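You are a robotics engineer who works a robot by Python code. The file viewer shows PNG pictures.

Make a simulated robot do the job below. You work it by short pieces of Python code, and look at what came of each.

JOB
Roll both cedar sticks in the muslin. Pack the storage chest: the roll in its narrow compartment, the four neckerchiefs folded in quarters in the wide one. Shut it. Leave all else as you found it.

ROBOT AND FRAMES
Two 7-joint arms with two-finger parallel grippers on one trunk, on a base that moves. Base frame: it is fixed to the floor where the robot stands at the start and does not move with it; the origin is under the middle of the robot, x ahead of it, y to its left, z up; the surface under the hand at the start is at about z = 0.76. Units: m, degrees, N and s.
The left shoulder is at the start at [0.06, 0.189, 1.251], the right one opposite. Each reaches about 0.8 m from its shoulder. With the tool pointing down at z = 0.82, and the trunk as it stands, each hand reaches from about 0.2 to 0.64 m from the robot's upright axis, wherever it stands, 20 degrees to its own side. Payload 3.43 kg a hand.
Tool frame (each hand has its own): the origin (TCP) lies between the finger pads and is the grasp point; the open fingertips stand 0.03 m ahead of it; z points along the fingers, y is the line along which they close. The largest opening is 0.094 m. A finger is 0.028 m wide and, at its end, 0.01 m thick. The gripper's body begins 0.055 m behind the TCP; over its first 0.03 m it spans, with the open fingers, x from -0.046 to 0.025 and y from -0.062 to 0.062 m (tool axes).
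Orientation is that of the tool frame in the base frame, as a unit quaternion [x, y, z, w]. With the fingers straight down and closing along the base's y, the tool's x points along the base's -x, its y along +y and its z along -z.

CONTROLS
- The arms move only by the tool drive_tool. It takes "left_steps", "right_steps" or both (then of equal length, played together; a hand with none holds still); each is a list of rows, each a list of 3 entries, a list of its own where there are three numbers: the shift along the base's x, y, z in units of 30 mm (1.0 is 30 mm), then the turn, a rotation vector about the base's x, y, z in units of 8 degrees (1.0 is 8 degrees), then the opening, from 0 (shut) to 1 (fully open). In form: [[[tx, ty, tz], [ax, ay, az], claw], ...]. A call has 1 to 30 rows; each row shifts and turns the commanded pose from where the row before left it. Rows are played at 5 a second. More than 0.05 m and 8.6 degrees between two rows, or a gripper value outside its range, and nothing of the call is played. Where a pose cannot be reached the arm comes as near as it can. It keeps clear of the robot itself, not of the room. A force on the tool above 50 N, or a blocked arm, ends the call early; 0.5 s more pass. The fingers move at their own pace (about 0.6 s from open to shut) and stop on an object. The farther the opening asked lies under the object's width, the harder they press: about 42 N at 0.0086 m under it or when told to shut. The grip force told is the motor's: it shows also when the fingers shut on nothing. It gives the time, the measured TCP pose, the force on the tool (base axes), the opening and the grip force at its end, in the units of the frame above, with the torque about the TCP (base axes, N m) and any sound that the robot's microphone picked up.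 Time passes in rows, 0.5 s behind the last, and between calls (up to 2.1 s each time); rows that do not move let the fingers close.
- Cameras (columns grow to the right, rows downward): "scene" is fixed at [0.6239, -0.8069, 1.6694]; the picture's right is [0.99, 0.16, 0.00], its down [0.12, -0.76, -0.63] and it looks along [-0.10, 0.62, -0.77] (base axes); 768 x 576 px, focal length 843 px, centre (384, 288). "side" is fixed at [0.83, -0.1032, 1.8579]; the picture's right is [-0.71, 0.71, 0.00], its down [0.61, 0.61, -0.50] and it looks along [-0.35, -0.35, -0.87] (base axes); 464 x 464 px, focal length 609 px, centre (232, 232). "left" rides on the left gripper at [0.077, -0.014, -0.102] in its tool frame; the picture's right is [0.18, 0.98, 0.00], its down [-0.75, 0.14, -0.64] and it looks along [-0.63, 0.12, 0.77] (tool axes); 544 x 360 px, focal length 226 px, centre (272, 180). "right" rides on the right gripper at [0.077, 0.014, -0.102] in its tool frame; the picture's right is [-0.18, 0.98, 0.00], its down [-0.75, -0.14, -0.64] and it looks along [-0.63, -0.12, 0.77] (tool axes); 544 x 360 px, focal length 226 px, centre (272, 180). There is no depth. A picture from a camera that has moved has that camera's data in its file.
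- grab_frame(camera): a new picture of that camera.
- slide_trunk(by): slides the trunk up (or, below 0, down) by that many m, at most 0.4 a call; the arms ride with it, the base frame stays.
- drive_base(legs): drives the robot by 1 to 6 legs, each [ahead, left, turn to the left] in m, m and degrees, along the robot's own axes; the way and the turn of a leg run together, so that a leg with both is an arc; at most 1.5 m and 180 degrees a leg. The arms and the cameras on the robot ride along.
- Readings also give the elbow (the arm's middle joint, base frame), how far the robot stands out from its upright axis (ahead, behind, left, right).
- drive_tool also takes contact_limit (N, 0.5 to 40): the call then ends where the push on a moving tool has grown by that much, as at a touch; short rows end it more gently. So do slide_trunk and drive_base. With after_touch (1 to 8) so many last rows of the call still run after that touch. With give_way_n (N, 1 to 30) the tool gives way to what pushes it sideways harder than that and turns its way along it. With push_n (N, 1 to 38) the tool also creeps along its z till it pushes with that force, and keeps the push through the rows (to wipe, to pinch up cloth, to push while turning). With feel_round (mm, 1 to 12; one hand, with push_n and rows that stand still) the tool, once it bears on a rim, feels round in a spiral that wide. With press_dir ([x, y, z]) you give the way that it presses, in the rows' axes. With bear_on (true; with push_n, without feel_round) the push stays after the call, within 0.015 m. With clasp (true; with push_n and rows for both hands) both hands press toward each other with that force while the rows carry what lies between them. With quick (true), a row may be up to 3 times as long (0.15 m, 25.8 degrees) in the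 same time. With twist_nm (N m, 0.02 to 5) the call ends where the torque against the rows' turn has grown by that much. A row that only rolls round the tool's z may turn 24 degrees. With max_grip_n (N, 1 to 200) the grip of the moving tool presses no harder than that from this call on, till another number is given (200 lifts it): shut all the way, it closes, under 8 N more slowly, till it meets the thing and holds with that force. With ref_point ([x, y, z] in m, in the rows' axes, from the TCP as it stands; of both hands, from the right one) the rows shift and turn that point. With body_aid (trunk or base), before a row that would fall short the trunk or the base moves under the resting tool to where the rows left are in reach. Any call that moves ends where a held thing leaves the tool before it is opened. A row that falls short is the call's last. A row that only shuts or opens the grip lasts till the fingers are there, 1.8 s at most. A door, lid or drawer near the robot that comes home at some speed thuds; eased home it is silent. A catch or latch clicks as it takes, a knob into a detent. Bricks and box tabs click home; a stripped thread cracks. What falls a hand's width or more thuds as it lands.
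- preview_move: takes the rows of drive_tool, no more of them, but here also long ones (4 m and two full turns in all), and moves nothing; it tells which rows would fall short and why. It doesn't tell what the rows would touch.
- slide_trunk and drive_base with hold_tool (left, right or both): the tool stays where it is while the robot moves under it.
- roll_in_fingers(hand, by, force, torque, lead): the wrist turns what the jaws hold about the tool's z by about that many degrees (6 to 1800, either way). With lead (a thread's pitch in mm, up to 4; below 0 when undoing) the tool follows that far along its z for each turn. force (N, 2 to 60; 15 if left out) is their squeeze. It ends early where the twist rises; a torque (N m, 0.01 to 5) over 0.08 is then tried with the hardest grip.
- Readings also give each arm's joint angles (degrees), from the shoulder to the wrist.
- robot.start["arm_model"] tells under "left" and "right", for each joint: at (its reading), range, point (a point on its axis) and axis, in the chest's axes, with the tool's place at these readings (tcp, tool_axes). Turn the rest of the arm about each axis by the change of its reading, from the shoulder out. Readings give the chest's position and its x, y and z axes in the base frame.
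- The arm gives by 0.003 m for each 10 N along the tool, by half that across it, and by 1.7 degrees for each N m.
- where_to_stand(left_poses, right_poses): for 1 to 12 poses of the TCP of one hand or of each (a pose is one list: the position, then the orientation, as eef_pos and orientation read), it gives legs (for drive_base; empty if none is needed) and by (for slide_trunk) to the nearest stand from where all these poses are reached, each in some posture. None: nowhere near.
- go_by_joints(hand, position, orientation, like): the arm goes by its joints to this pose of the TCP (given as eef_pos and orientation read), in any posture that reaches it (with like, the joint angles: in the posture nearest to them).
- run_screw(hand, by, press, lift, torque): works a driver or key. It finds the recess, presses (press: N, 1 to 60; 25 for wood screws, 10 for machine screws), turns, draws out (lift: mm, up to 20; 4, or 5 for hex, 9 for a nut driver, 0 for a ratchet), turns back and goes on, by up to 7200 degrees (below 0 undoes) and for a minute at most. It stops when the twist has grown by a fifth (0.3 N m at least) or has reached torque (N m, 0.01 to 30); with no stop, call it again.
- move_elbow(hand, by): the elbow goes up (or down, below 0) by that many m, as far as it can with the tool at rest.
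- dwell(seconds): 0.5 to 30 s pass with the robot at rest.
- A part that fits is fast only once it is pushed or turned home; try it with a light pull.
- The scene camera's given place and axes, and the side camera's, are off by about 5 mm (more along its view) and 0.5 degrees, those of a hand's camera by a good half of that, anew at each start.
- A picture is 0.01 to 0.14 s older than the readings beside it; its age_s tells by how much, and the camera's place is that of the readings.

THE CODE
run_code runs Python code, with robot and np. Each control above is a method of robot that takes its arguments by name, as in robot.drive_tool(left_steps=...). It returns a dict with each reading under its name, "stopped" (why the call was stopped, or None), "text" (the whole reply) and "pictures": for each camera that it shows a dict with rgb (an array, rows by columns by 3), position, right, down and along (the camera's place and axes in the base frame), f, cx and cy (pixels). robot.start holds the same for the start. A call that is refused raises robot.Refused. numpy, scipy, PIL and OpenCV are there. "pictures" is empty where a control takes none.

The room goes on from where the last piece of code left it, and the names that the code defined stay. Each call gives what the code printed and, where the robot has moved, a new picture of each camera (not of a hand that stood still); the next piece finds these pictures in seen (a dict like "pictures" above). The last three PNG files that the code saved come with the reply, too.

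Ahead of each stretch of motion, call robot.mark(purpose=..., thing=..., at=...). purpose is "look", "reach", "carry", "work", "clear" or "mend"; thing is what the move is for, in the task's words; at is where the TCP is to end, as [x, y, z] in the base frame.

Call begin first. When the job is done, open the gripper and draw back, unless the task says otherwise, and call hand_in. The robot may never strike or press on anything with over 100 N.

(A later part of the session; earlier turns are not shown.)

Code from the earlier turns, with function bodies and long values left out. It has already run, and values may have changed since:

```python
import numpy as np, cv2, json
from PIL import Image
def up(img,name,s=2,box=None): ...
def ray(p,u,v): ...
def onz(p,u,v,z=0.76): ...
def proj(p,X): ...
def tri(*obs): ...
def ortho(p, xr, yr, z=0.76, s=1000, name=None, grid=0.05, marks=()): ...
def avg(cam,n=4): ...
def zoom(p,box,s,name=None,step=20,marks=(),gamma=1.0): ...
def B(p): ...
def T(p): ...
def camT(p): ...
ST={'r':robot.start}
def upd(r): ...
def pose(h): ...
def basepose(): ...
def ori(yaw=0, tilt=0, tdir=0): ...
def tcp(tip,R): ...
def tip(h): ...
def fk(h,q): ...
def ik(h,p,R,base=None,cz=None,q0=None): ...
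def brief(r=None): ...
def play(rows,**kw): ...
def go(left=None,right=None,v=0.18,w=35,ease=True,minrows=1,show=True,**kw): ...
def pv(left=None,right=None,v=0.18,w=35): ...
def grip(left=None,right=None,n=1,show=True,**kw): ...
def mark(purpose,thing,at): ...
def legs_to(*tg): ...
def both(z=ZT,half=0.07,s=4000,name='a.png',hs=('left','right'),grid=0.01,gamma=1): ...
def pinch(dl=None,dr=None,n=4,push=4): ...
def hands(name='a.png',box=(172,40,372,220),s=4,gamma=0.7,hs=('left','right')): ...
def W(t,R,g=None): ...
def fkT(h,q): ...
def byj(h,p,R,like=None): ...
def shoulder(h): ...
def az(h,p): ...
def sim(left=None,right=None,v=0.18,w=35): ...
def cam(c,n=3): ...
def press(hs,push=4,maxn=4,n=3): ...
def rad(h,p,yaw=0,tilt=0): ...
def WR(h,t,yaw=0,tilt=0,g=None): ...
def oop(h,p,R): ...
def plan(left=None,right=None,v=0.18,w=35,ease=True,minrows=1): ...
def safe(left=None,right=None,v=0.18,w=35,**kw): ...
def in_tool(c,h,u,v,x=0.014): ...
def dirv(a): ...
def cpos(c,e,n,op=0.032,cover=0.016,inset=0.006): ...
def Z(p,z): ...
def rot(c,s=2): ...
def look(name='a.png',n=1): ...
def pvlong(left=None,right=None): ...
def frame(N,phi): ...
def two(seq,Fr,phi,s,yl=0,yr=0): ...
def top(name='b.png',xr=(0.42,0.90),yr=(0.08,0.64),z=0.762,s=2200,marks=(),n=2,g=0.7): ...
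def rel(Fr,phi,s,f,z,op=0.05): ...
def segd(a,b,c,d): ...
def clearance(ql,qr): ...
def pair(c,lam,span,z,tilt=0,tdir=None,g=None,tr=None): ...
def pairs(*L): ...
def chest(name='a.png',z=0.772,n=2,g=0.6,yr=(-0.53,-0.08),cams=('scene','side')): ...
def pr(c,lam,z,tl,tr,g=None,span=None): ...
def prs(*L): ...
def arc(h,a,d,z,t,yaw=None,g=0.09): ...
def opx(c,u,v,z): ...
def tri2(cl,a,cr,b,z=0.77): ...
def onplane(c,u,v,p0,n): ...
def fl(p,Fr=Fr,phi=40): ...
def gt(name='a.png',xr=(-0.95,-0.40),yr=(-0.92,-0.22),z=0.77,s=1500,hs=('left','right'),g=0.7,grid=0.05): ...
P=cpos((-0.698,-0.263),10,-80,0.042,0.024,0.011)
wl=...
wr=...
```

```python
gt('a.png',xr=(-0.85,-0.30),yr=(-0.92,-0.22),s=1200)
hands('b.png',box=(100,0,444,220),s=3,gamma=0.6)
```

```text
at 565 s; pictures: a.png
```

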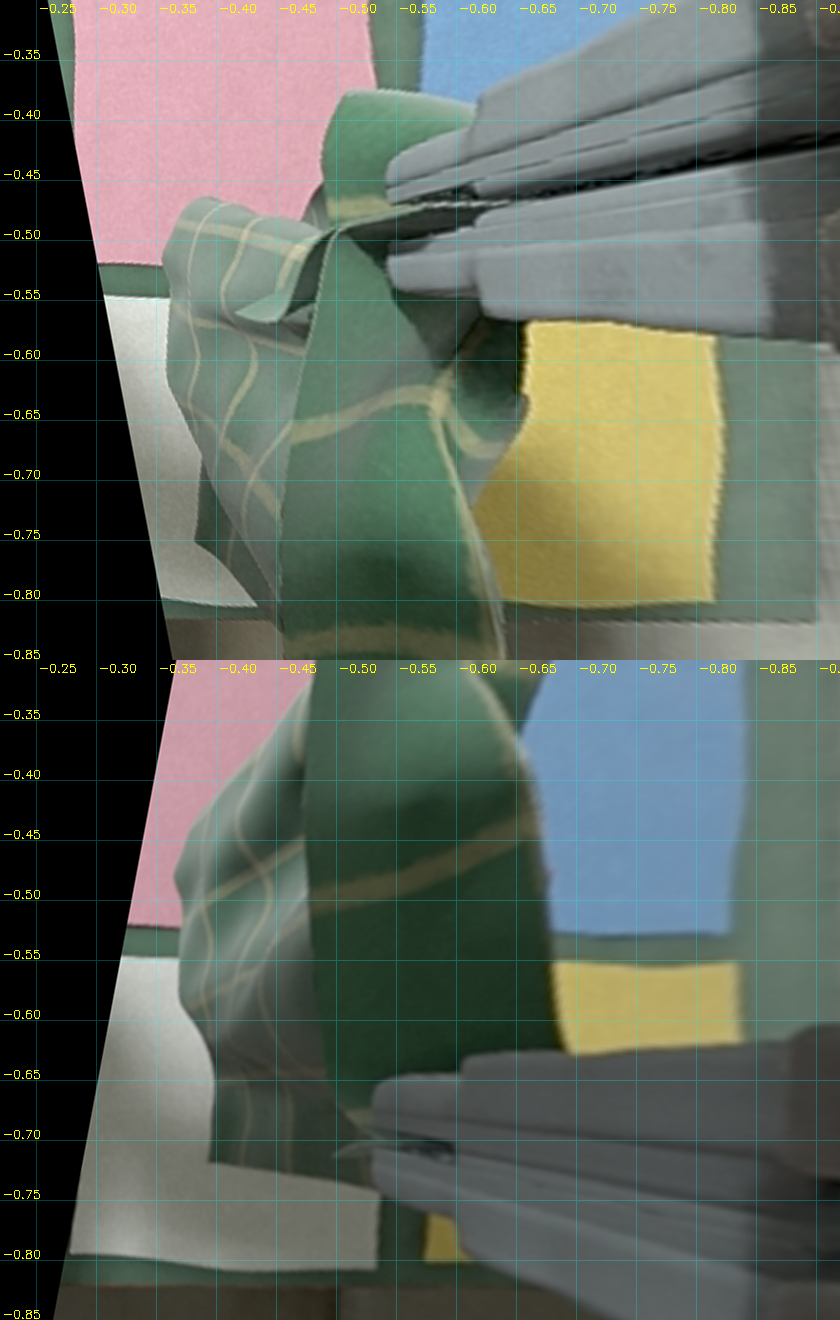

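```python
cl,cr=cam('left'),cam('right')
print(tri2(cl,(-0.75,-0.383),cr,(-0.718,-0.395),0.77))
print([l for l in ST['r']['text'].split('\n') if 'stands out' in l])
```

```text
(array([-0.7085, -0.3592,  0.8585]), [0.0048, 0.0048])
['stands out: [0.41, 0.26, 0.27, 0.27]']
at 565 s; pictures: none, as the robot has not moved
```

```python
mark('carry','green neckerchief',(0.57,0.34,1.13))
r=upd(robot.drive_base(legs=legs_to([-0.42,0.23,-70],[0.19,0.325,0]))); brief(r)
```

```text
l tip [0.5774 0.4175 1.1296] z [ 0.14 -0.04 -0.99] y [ 0.01  1.   -0.04] w 0.0063 g 26.3 F [-0.5 -0.4  0. ] q [-16, 0, 22, 116, 0, 34, 16]
  r tip [0.5755 0.2523 1.1261] z [ 0.13  0.05 -0.99] y [-0.    1.    0.05] w 0.0023 g 12.3 F [-0.1  0.4  0. ] q [-21, -4, 32, 108, 0, 37, 21]
  t 570.7 base [ 0.2    0.318 -0.3  ] cz 1.246 stopped: None
  >> cut short: leg 2
at 571 s; pictures: scene, right, left, side
```

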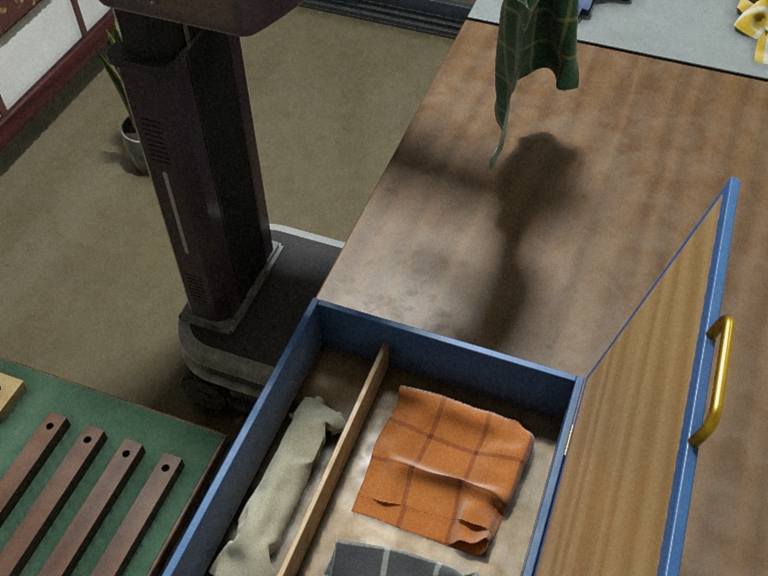

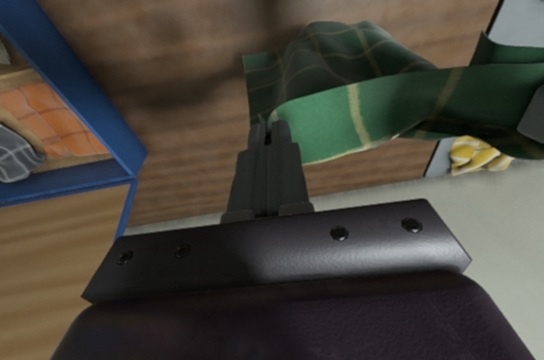

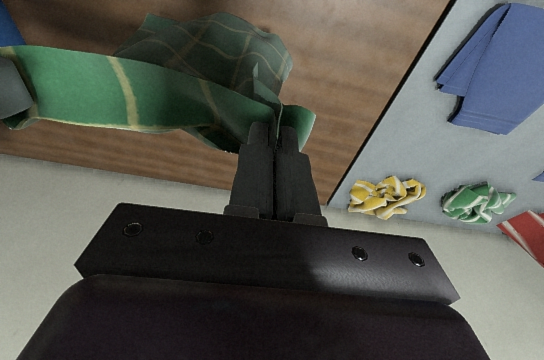

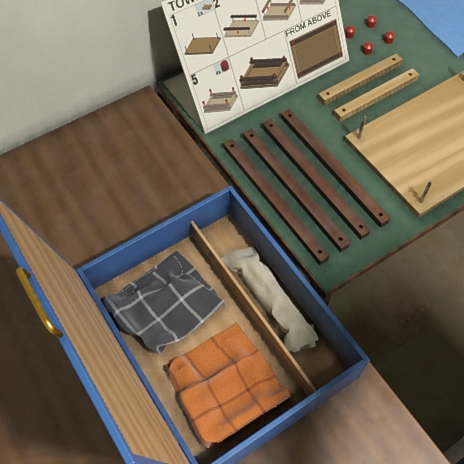

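```python
print(r['text'])
c=cam('scene',3)
im=c['rgb'][0:220,420:660]
Image.fromarray(cv2.resize((255*(im/255.)**0.6).astype(np.uint8),None,fx=4,fy=4,interpolation=cv2.INTER_CUBIC)).save('a.png')
hands('b.png',box=(60,0,484,200),s=2.3,gamma=0.6)
```

```text
time: 570.7
left_eef_pos: [0.6427, 0.3015, 1.1593]
left_orientation: [0.097, 0.993, -0.025, 0.066]
left_force: [-0.6, -0.3, 0.0]
left_moment: [0.05, -0.06, -0.02]
left_width: 0.0063
left_grip_force: 26.3
left_joint angles: [-15.9, 0.1, 21.5, 116.1, -0.4, 34.2, 16.2]
left_elbow: [0.4291, 0.4081, 1.5399]
right_eef_pos: [0.6091, 0.1371, 1.1558]
right_orientation: [0.095, 0.993, 0.018, 0.065]
right_force: [0.0, 0.4, 0.0]
right_moment: [-0.05, 0.01, -0.02]
right_width: 0.0023
right_grip_force: 12.3
right_joint angles: [-21.0, -3.6, 31.7, 107.5, 0.0, 36.6, 20.8]
right_elbow: [0.3688, 0.0948, 1.529]
trunk travel left (down, up): [-0.818, 0.172]
robot x, y, heading: [0.2568, 0.2744, -11.3]
stands out: [0.42, 0.26, 0.27, 0.27]
chest position: [0.255, 0.2763, 1.246]
chest axes: [[0.981, -0.1941, -0.0016], [0.1941, 0.981, -0.0006], [0.0016, 0.0002, 1.0]]
cut short: leg 2
at 573 s; pictures: a.png, b.png
```

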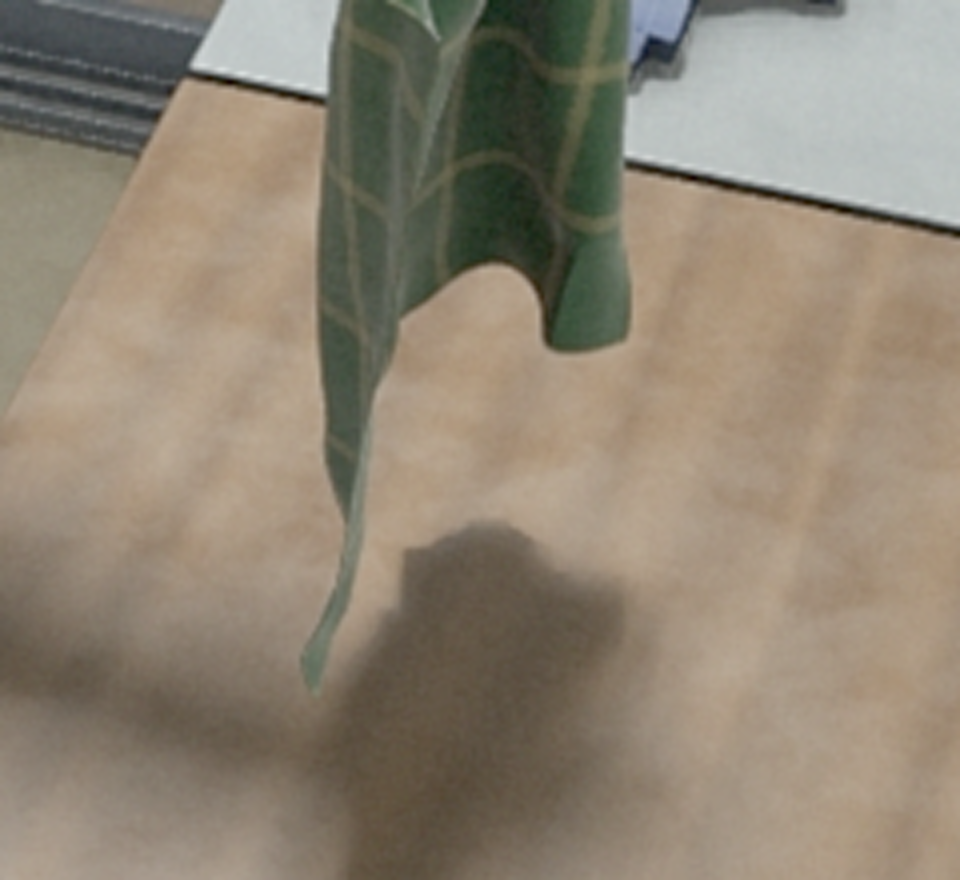

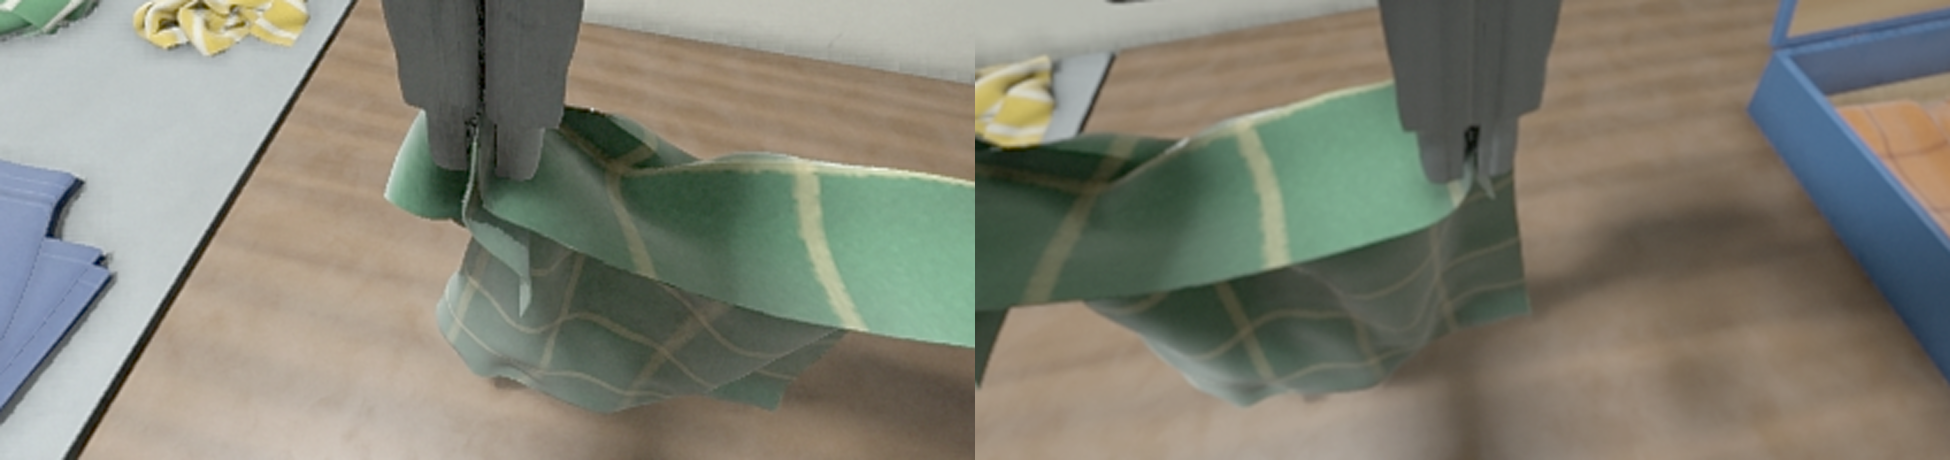

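```python
phi=-35; Fr=frame((0.565,0.42),phi)
seq=[(-0.005,1.085,7),(0.005,1.055,6),(0.045,1.01,4),(0.16,0.895,0),(0.24,0.81,0)]
wl=[WR('left',Fr(f,0.055,z),phi,t) for f,z,t in seq]; wr=[WR('right',Fr(f,-0.11,z),phi,t) for f,z,t in seq]
rows=plan(wl,wr,0.12); print(len(rows['left_steps']))
print(robot.preview_move(**rows)['text'])
```

```text
22
left hand would fall short: row 22 (row 22: joint 6 at its end (1 is at the shoulder); short by 0.012 m and 0.0 degrees; no clear posture reaches the last pose from here; it does with the base 0.1 m ahead and 0.0 to the left; it does with the tool turned by [-1.0, -30.0, 0.0] degrees about the base axes; with body_aid the robot looks for a place from which the rows are in reach)
at 573 s; pictures: scene, side
```

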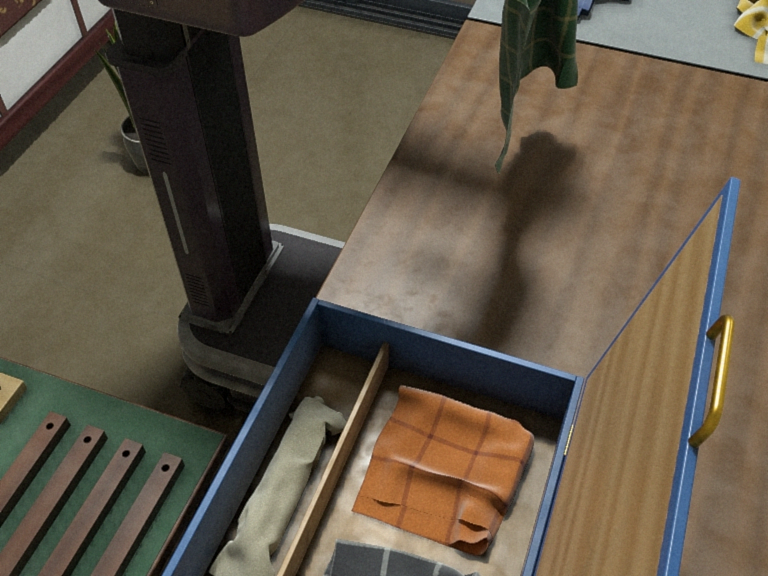

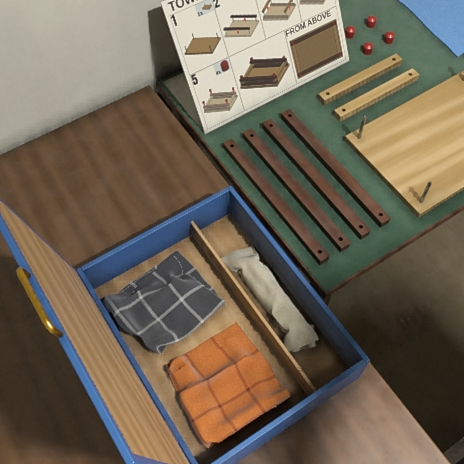

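```python
wl=[WR('left',Fr(f,0.055,z),phi,t) for f,z,t in [(-0.005,1.085,7),(0.005,1.055,6),(0.045,1.01,5),(0.16,0.895,5),(0.235,0.815,10)]]
wr=[WR('right',Fr(f,-0.11,z),phi,t) for f,z,t in [(-0.005,1.085,7),(0.005,1.055,6),(0.045,1.01,4),(0.16,0.895,0),(0.238,0.812,0)]]
sim(wl,wr,0.12)
mark('work','green neckerchief',Fr(0.238,-0.11,0.812))
r=safe(wl,wr,v=[0.12,0.08,0.10,0.11,0.11])
top(xr=(0.42,0.92),yr=(0.08,0.66),s=2000)
```

```text
left [(0, 33, 1), (0, 30, -16), (0, 27, -28), (0, 23, -26), (0, 22, -24), (0, 22, -22), (0, 24, -21), (0, 26, -19), (0, 27, -18), (0, 29, -17), (0, 31, -16)]
right [(0, 35, 40), (0, 32, 61), (0, 27, 75), (0, 22, 71), (0, 20, 66), (0, 19, 61), (0, 19, 56), (0, 21, 52), (0, 22, 48), (0, 24, 45), (0, 26, 43)]
  l tip [0.7873 0.3296 0.8147] z [ 0.17 -0.06 -0.98] y [0.57 0.82 0.05] w 0.0063 g 26.6 F [-0.6 -0.  -0.3] q [-18, 80, 13, 46, 0, 31, -16]
  r tip [0.6956 0.1924 0.8117] z [ 0. -0. -1.] y [ 0.58  0.82 -0.  ] w 0.0023 g 12.4 F [-0.4  0.2  0.3] q [-8, 62, 31, 62, 0, 25, 44]
  t 578.6 base [ 0.2    0.318 -0.3  ] cz 1.2464 stopped: None
  >> left joints allow a turn about the tool's z of: [150.0, -180.0] | right joints allow a turn about the tool's z of: [130.0, -210.0]
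at 579 s; pictures: scene, right, left, side, b.png
```

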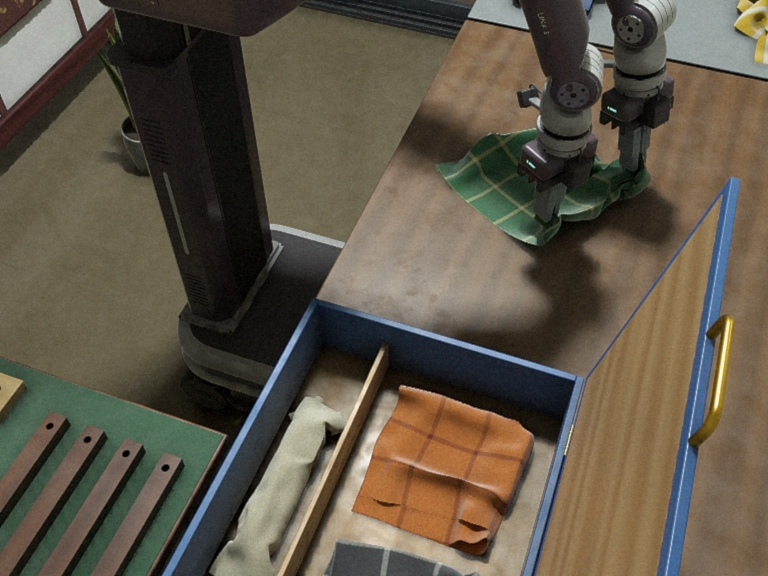

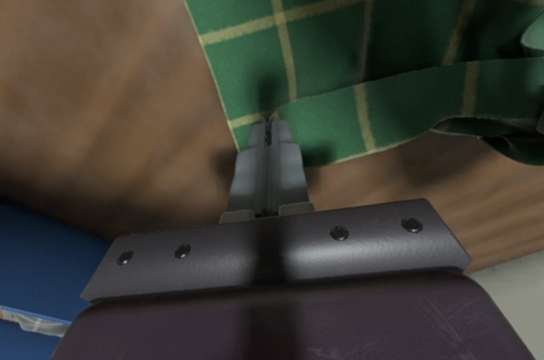

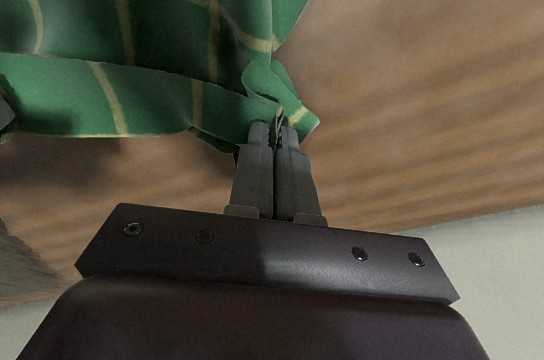

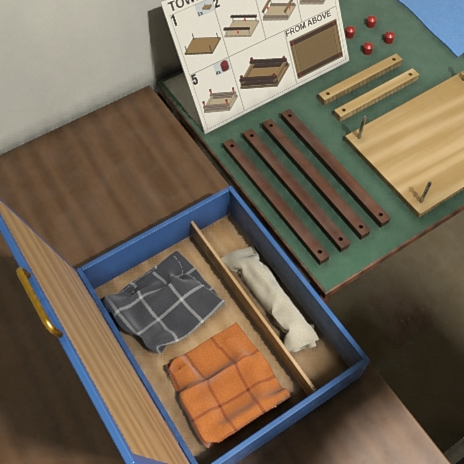

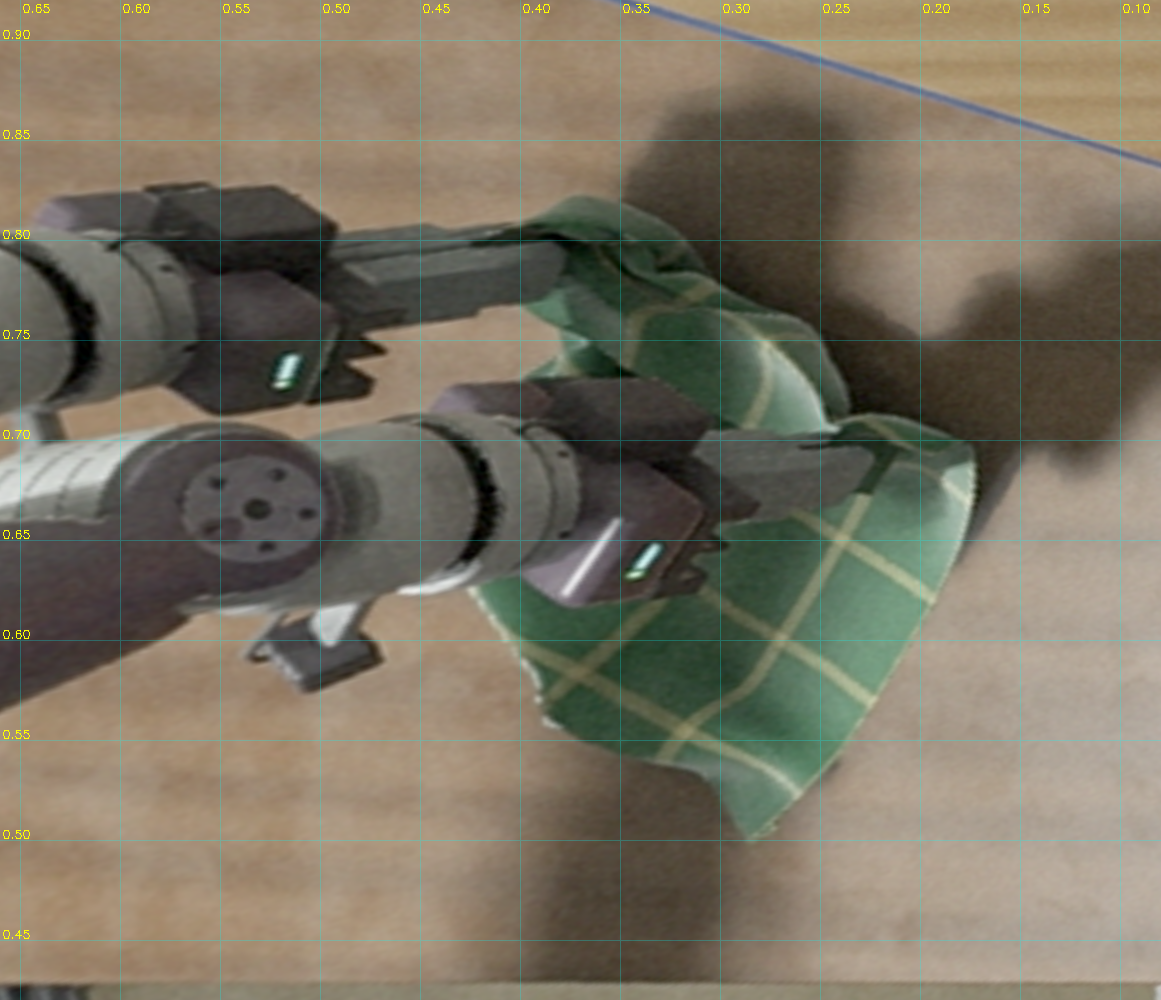

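```python
c=cam('scene',4)
im=c['rgb'][100:270,420:680]
Image.fromarray(cv2.resize((255*(im/255.)**0.65).astype(np.uint8),None,fx=6,fy=6,interpolation=cv2.INTER_CUBIC)).save('a.png')
gt('b.png',xr=(0.45,0.9),yr=(0.1,0.62),z=0.765,s=1600)
```

```text
at 579 s; pictures: a.png, b.png
```

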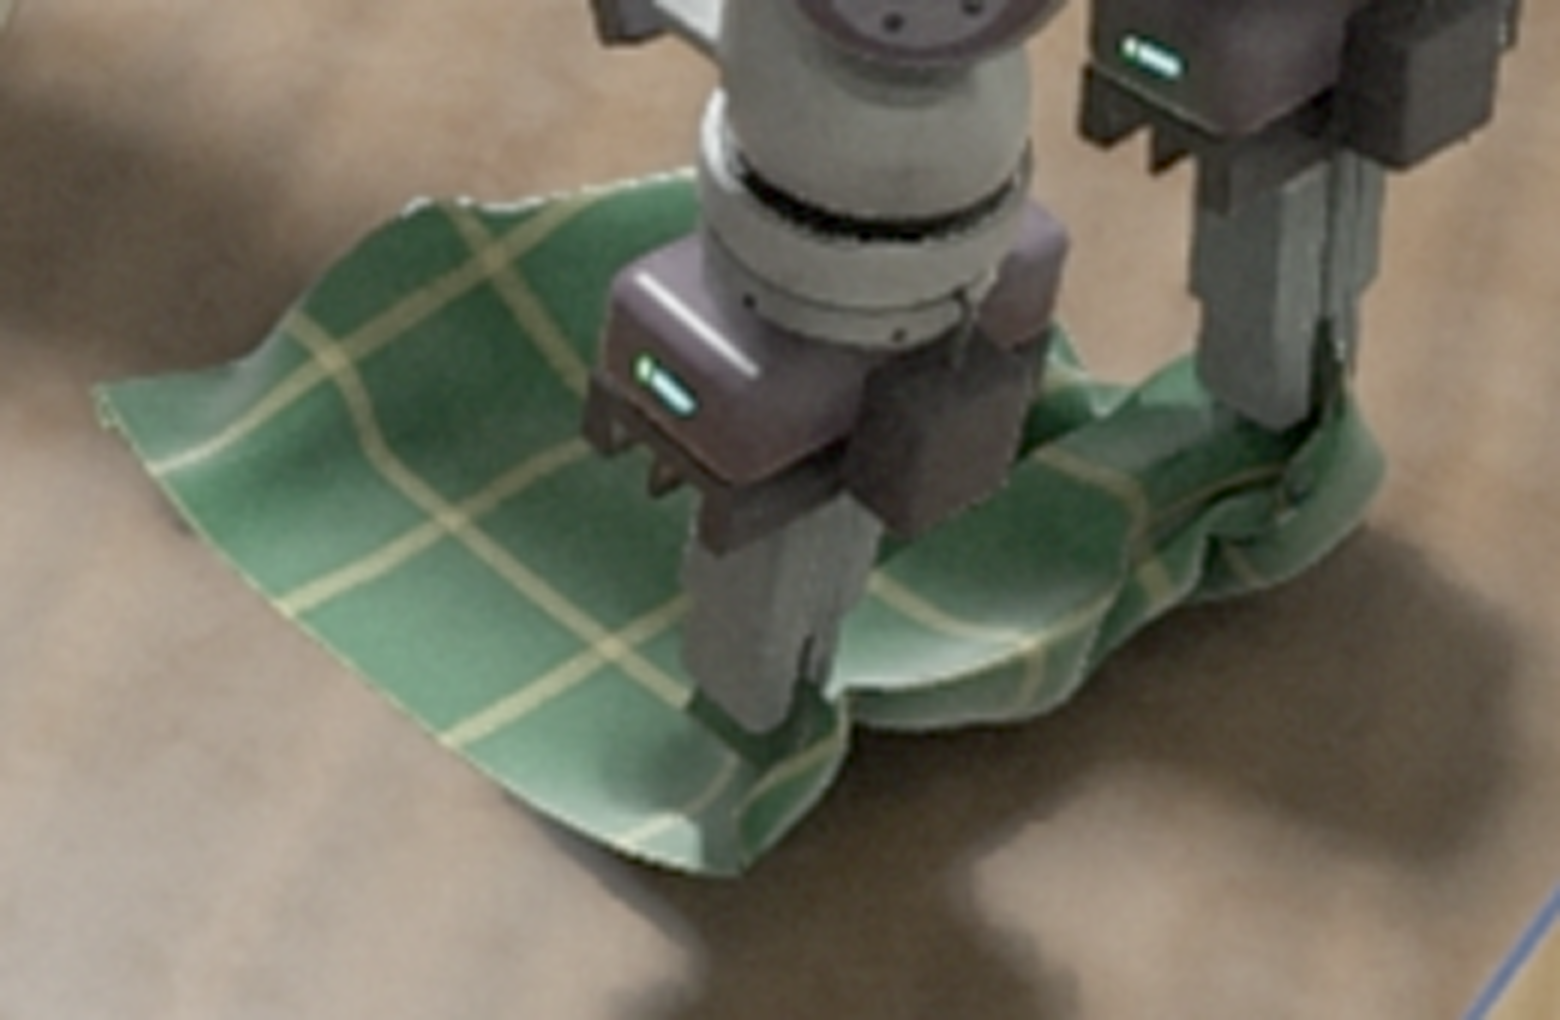

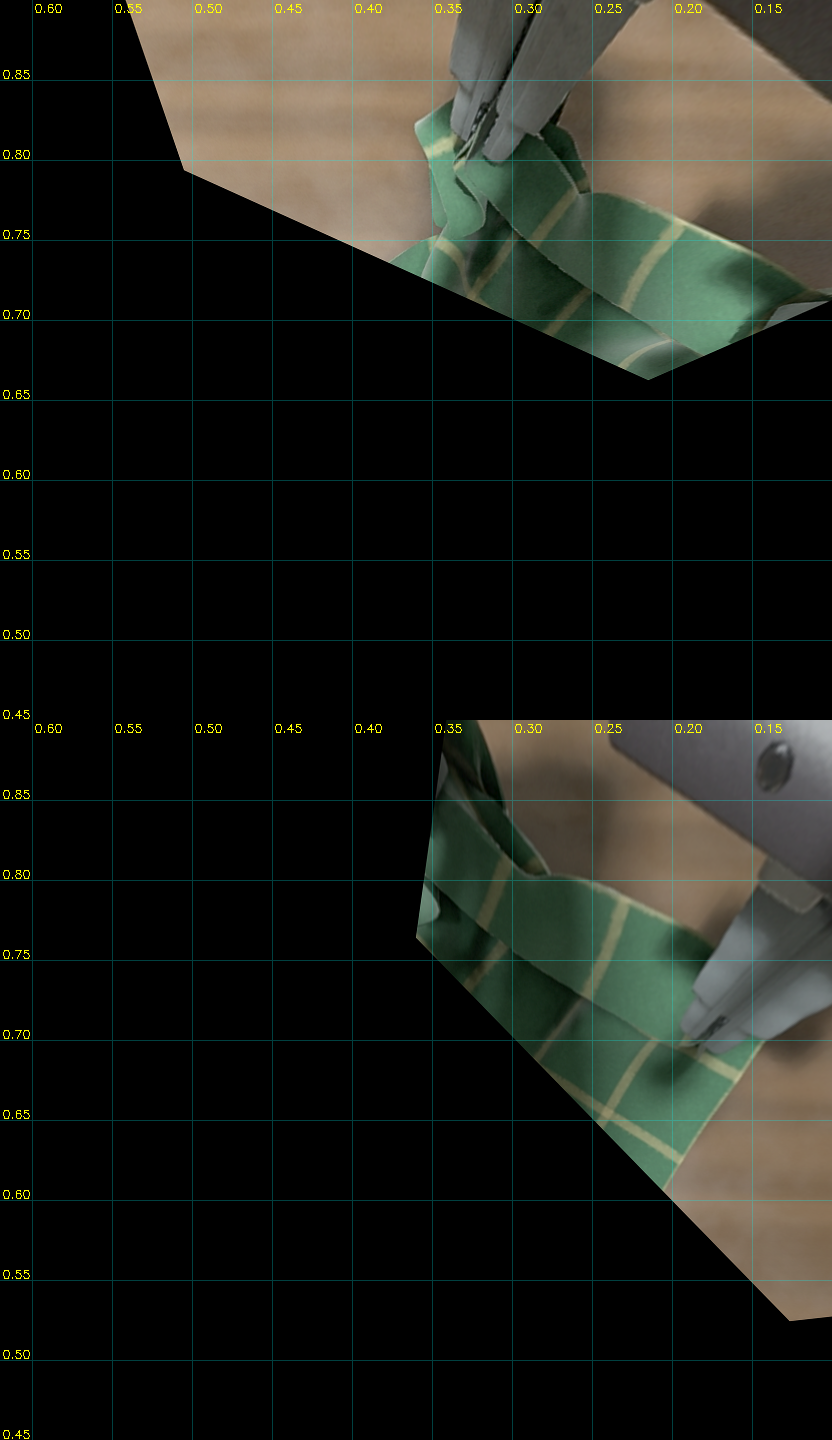

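```python
mark('reach','green neckerchief',(0.66,0.44,0.87))
t=tip('left')
wl=[WR('left',t+[0.004,0,0.004],phi,10,0.04),WR('left',t+[-0.01,0.02,0.06],phi,7,0.042),WR('left',(0.66,0.44,0.875),-30,0,0.042)]
r=safe(wl,None,v=[0.012,0.14,0.16])
gt('a.png',xr=(0.48,0.86),yr=(0.22,0.62),z=0.765,s=2400,hs=('left',))
top(xr=(0.42,0.92),yr=(0.08,0.66),s=1800)
```

```text
l tip [0.6598 0.4403 0.8756] z [-0.  0. -1.] y [0.5  0.87 0.  ] w 0.0412 g 0.0 F [-0.1 -0.3 -0.4] q [-10, 48, 30, 82, 0, 20, -20]
  r tip [0.6956 0.1928 0.8117] z [ 0. -0. -1.] y [ 0.58  0.82 -0.  ] w 0.0023 g 12.0 F [-0.4  0.2  0.3] q [-8, 62, 31, 62, -1, 25, 44]
  t 581.1 base [ 0.2    0.318 -0.3  ] cz 1.2464 stopped: None
  >> left joints allow a turn about the tool's z of: [150.0, -190.0]
at 581 s; pictures: scene, left, side, a.png, b.png
```

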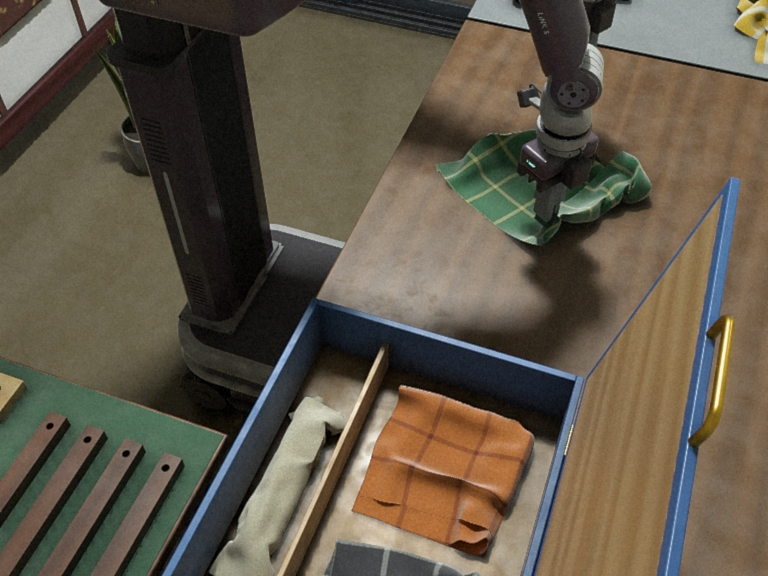

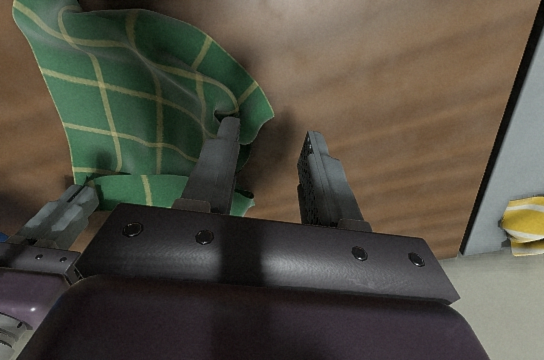

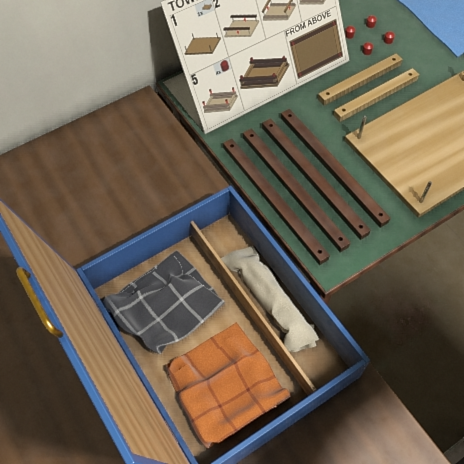

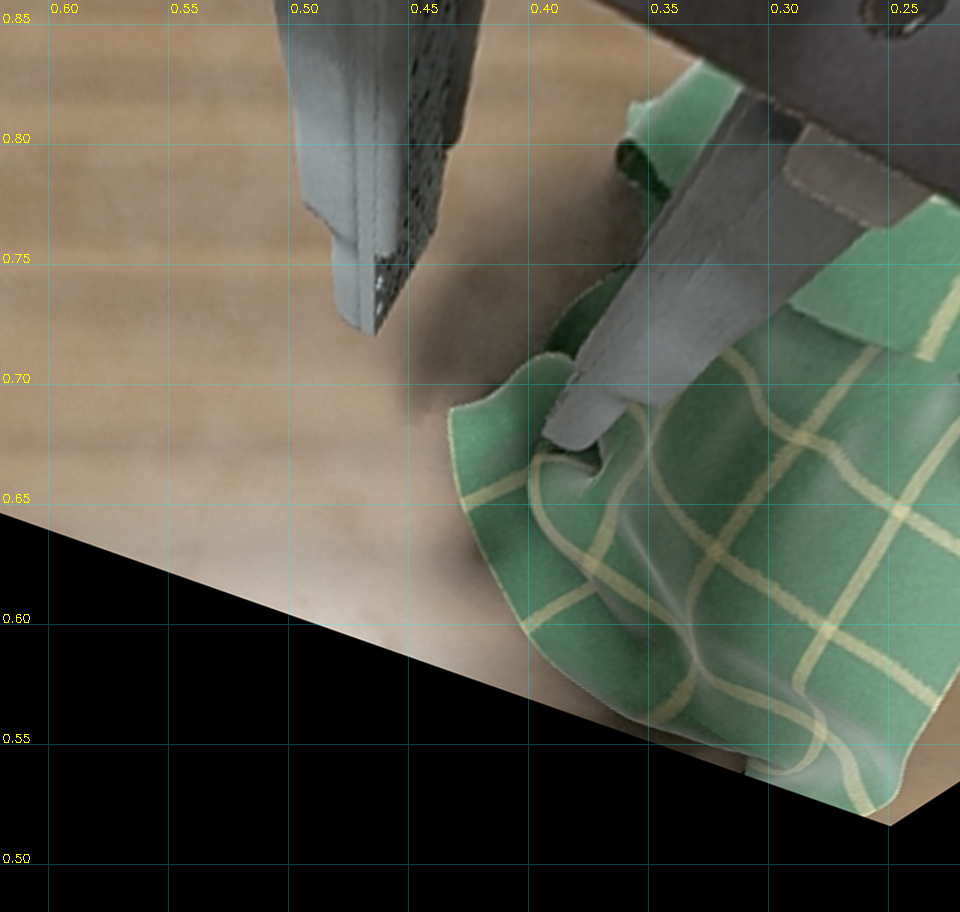

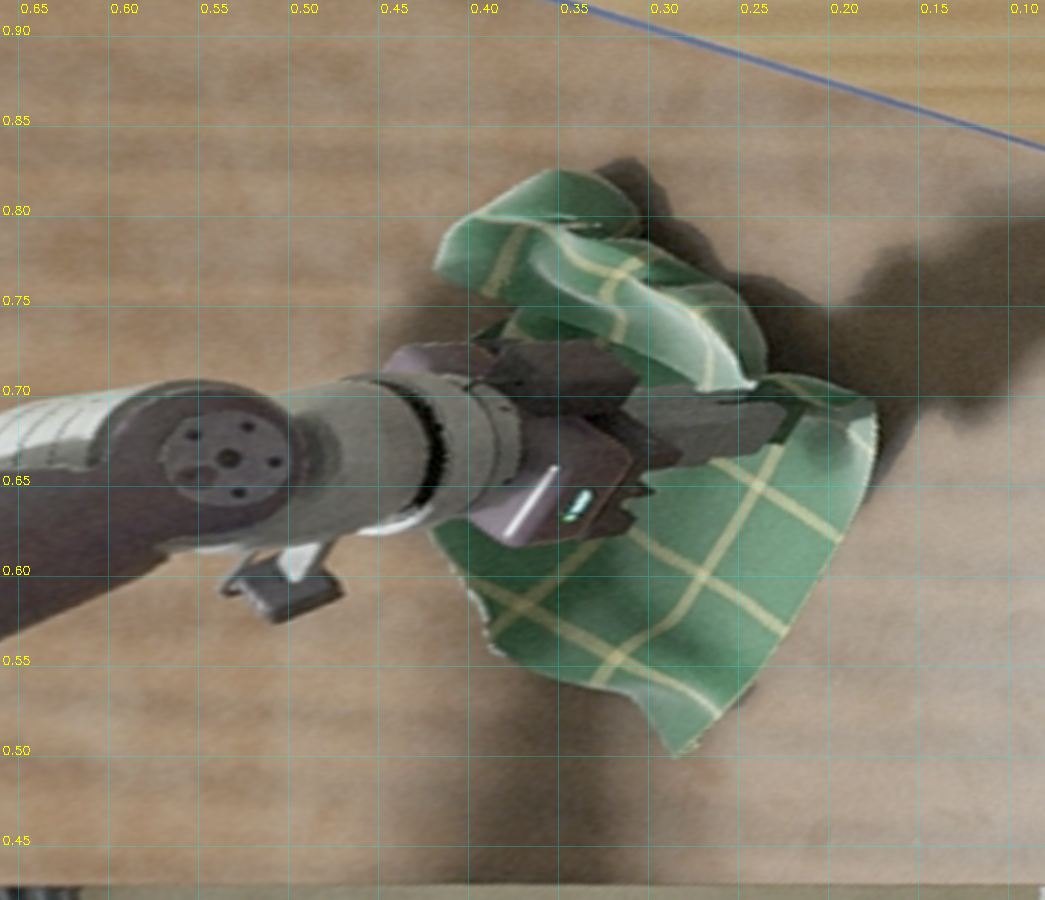

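```python
PR=cpos((0.499,0.285),40,-50,0.042,0.024,0.011); PL=cpos((0.686,0.430),-165,-70,0.042,0.024,0.011); print(PL,PR)
mark('reach','green neckerchief',(PR[0],PR[1],0.80))
t=tip('right')
wr=[WR('right',t+[0,0,0.004],phi,0,0.04),WR('right',t+[-0.015,0.005,0.06],phi,0,0.042),WR('right',(0.55,0.27,0.865),-46,0,0.042),WR('right',(PR[0],PR[1],0.815),-50,0,0.042)]
tl=tip('left')
wl=[WR('left',tl,-30,0,0.042),WR('left',tl+[0,-0.003,-0.005],-36,0,0.042),WR('left',(0.659,0.42,0.845),-60,0,0.042),WR('left',(PL[0],PL[1],0.82),-70,0,0.042)]
r=safe(wl,wr,v=[0.012,0.14,0.16,0.12])
both(z=0.765,half=0.08,s=4000,name='a.png',gamma=0.7)
top(xr=(0.42,0.92),yr=(0.08,0.66),s=1800)
```

```text
[0.6585 0.4123 0.    ] [0.5299 0.2979 0.    ]
  l tip [0.6592 0.4126 0.8198] z [ 0.  0. -1.] y [0.94 0.34 0.  ] w 0.0412 g 0.2 F [-0.5  0.1 -0.2] q [-13, 58, 30, 74, 0, 18, -56]
  r tip [0.5296 0.2981 0.8155] z [-0.  0. -1.] y [0.76 0.65 0.  ] w 0.0405 g 0.0 F [0.1 0.1 0.2] q [-32, 46, 45, 86, 2, 3, 80]
  t 584.0 base [ 0.2    0.318 -0.3  ] cz 1.2465 stopped: None
  >> left joints allow a turn about the tool's z of: [110.0, -230.0] | right joints allow a turn about the tool's z of: [250.0, -360.0]
at 584 s; pictures: scene, right, left, side, a.png, b.png
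```

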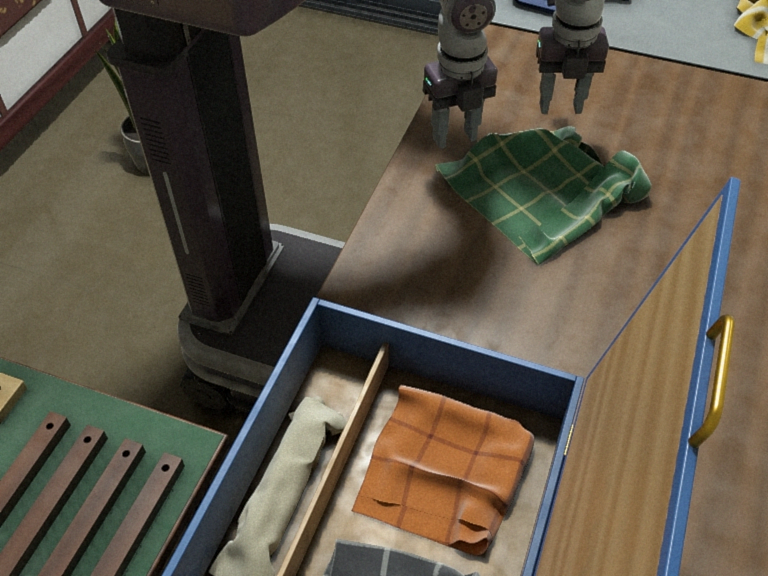

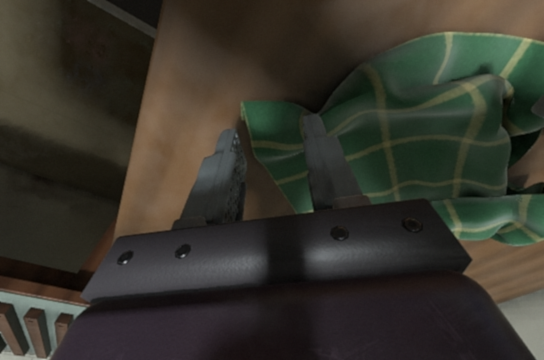

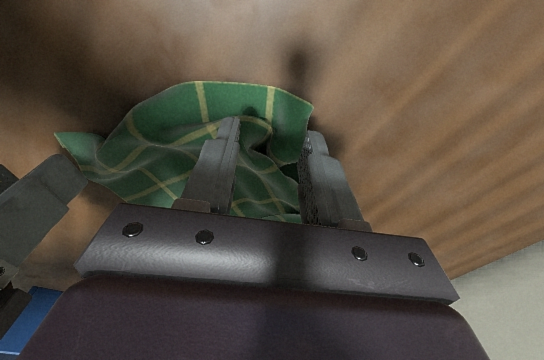

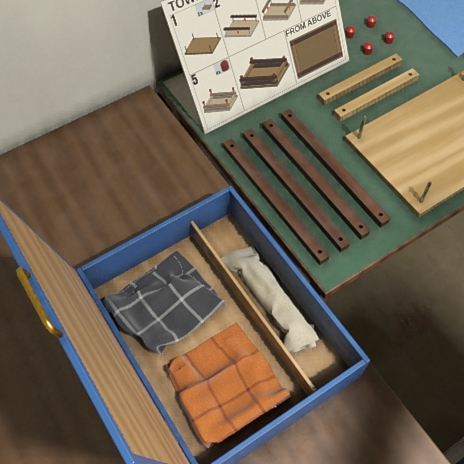

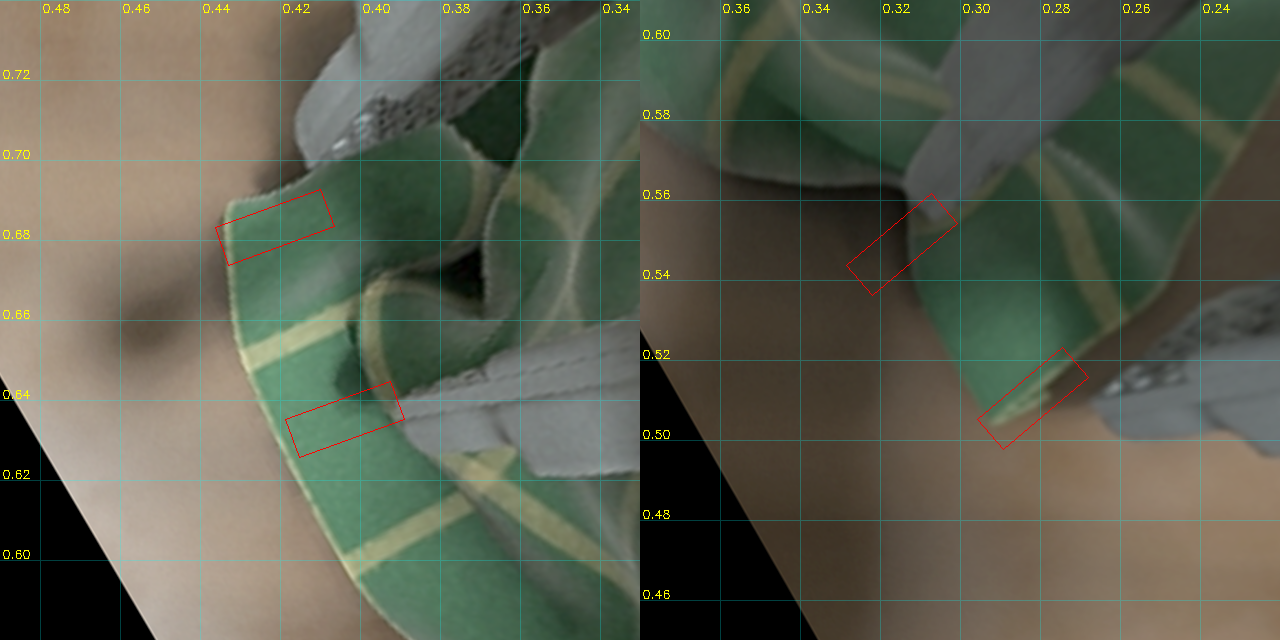

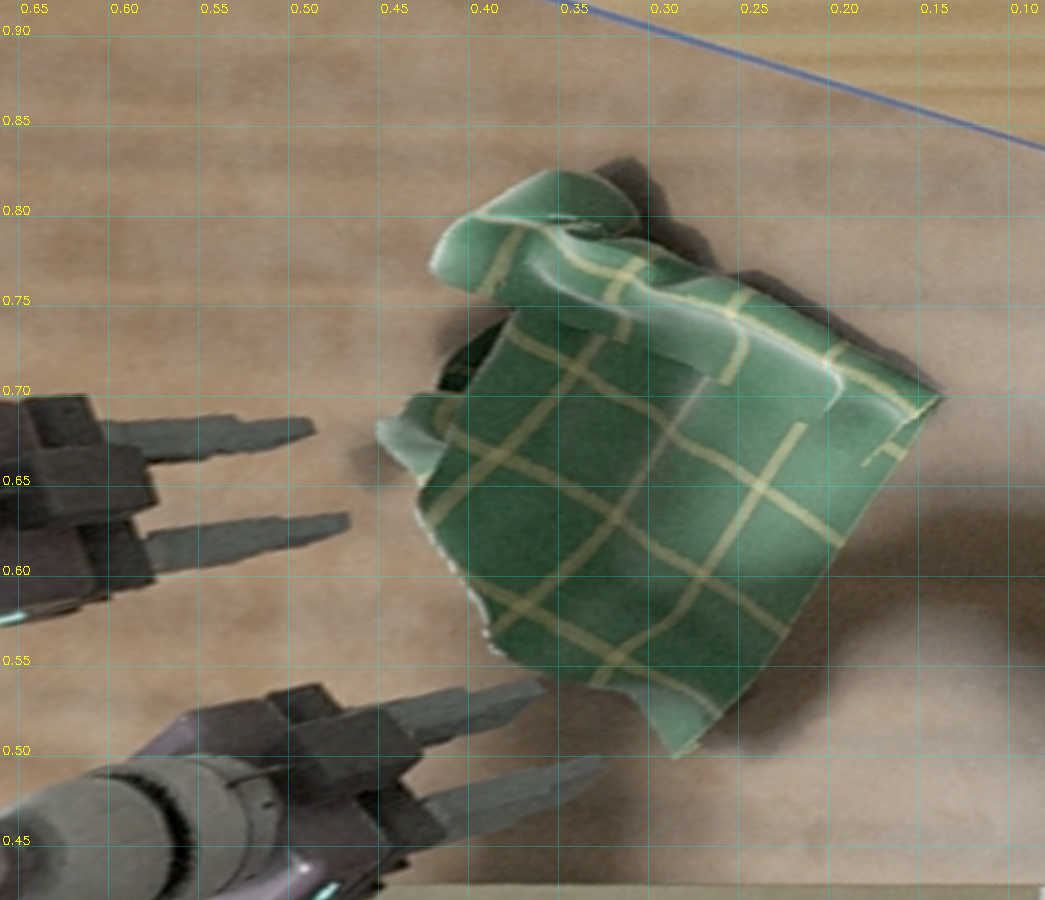

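```python
PL=np.array([0.658,0.4235,0]); PR=cpos((0.503,0.292),24,-66,0.038,0.024,0.015); print(PR)
r=safe([WR('left',(PL[0],PL[1]+0.002,0.80),-75,0,0.042),WR('left',(PL[0],PL[1],0.779),-76,0,0.042)],[WR('right',(PR[0],PR[1],0.797),-62,0,0.038),WR('right',(PR[0],PR[1],0.780),-66,0,0.038)],v=0.07)
both(z=0.766,half=0.06,s=6000,name='a.png',gamma=0.7)
```

```text
[0.5381 0.2967 0.    ]
  l tip [0.6582 0.4233 0.779 ] z [-0.01 -0.   -1.  ] y [ 0.97  0.24 -0.01] w 0.0412 g 0.1 F [-0.6 -0.3  0.3] q [-12, 66, 29, 69, 0, 17, -64]
  r tip [0.5386 0.2961 0.7794] z [-0.  0. -1.] y [0.91 0.41 0.  ] w 0.0376 g 0.0 F [-0.2  0.1  0.4] q [-31, 56, 40, 82, 3, 1, 94]
  t 585.4 base [ 0.2    0.318 -0.3  ] cz 1.2464 stopped: None
  >> left joints allow a turn about the tool's z of: [100.0, -230.0] | right joints allow a turn about the tool's z of: [240.0, -360.0]
at 585 s; pictures: scene, right, left, side, a.png
```

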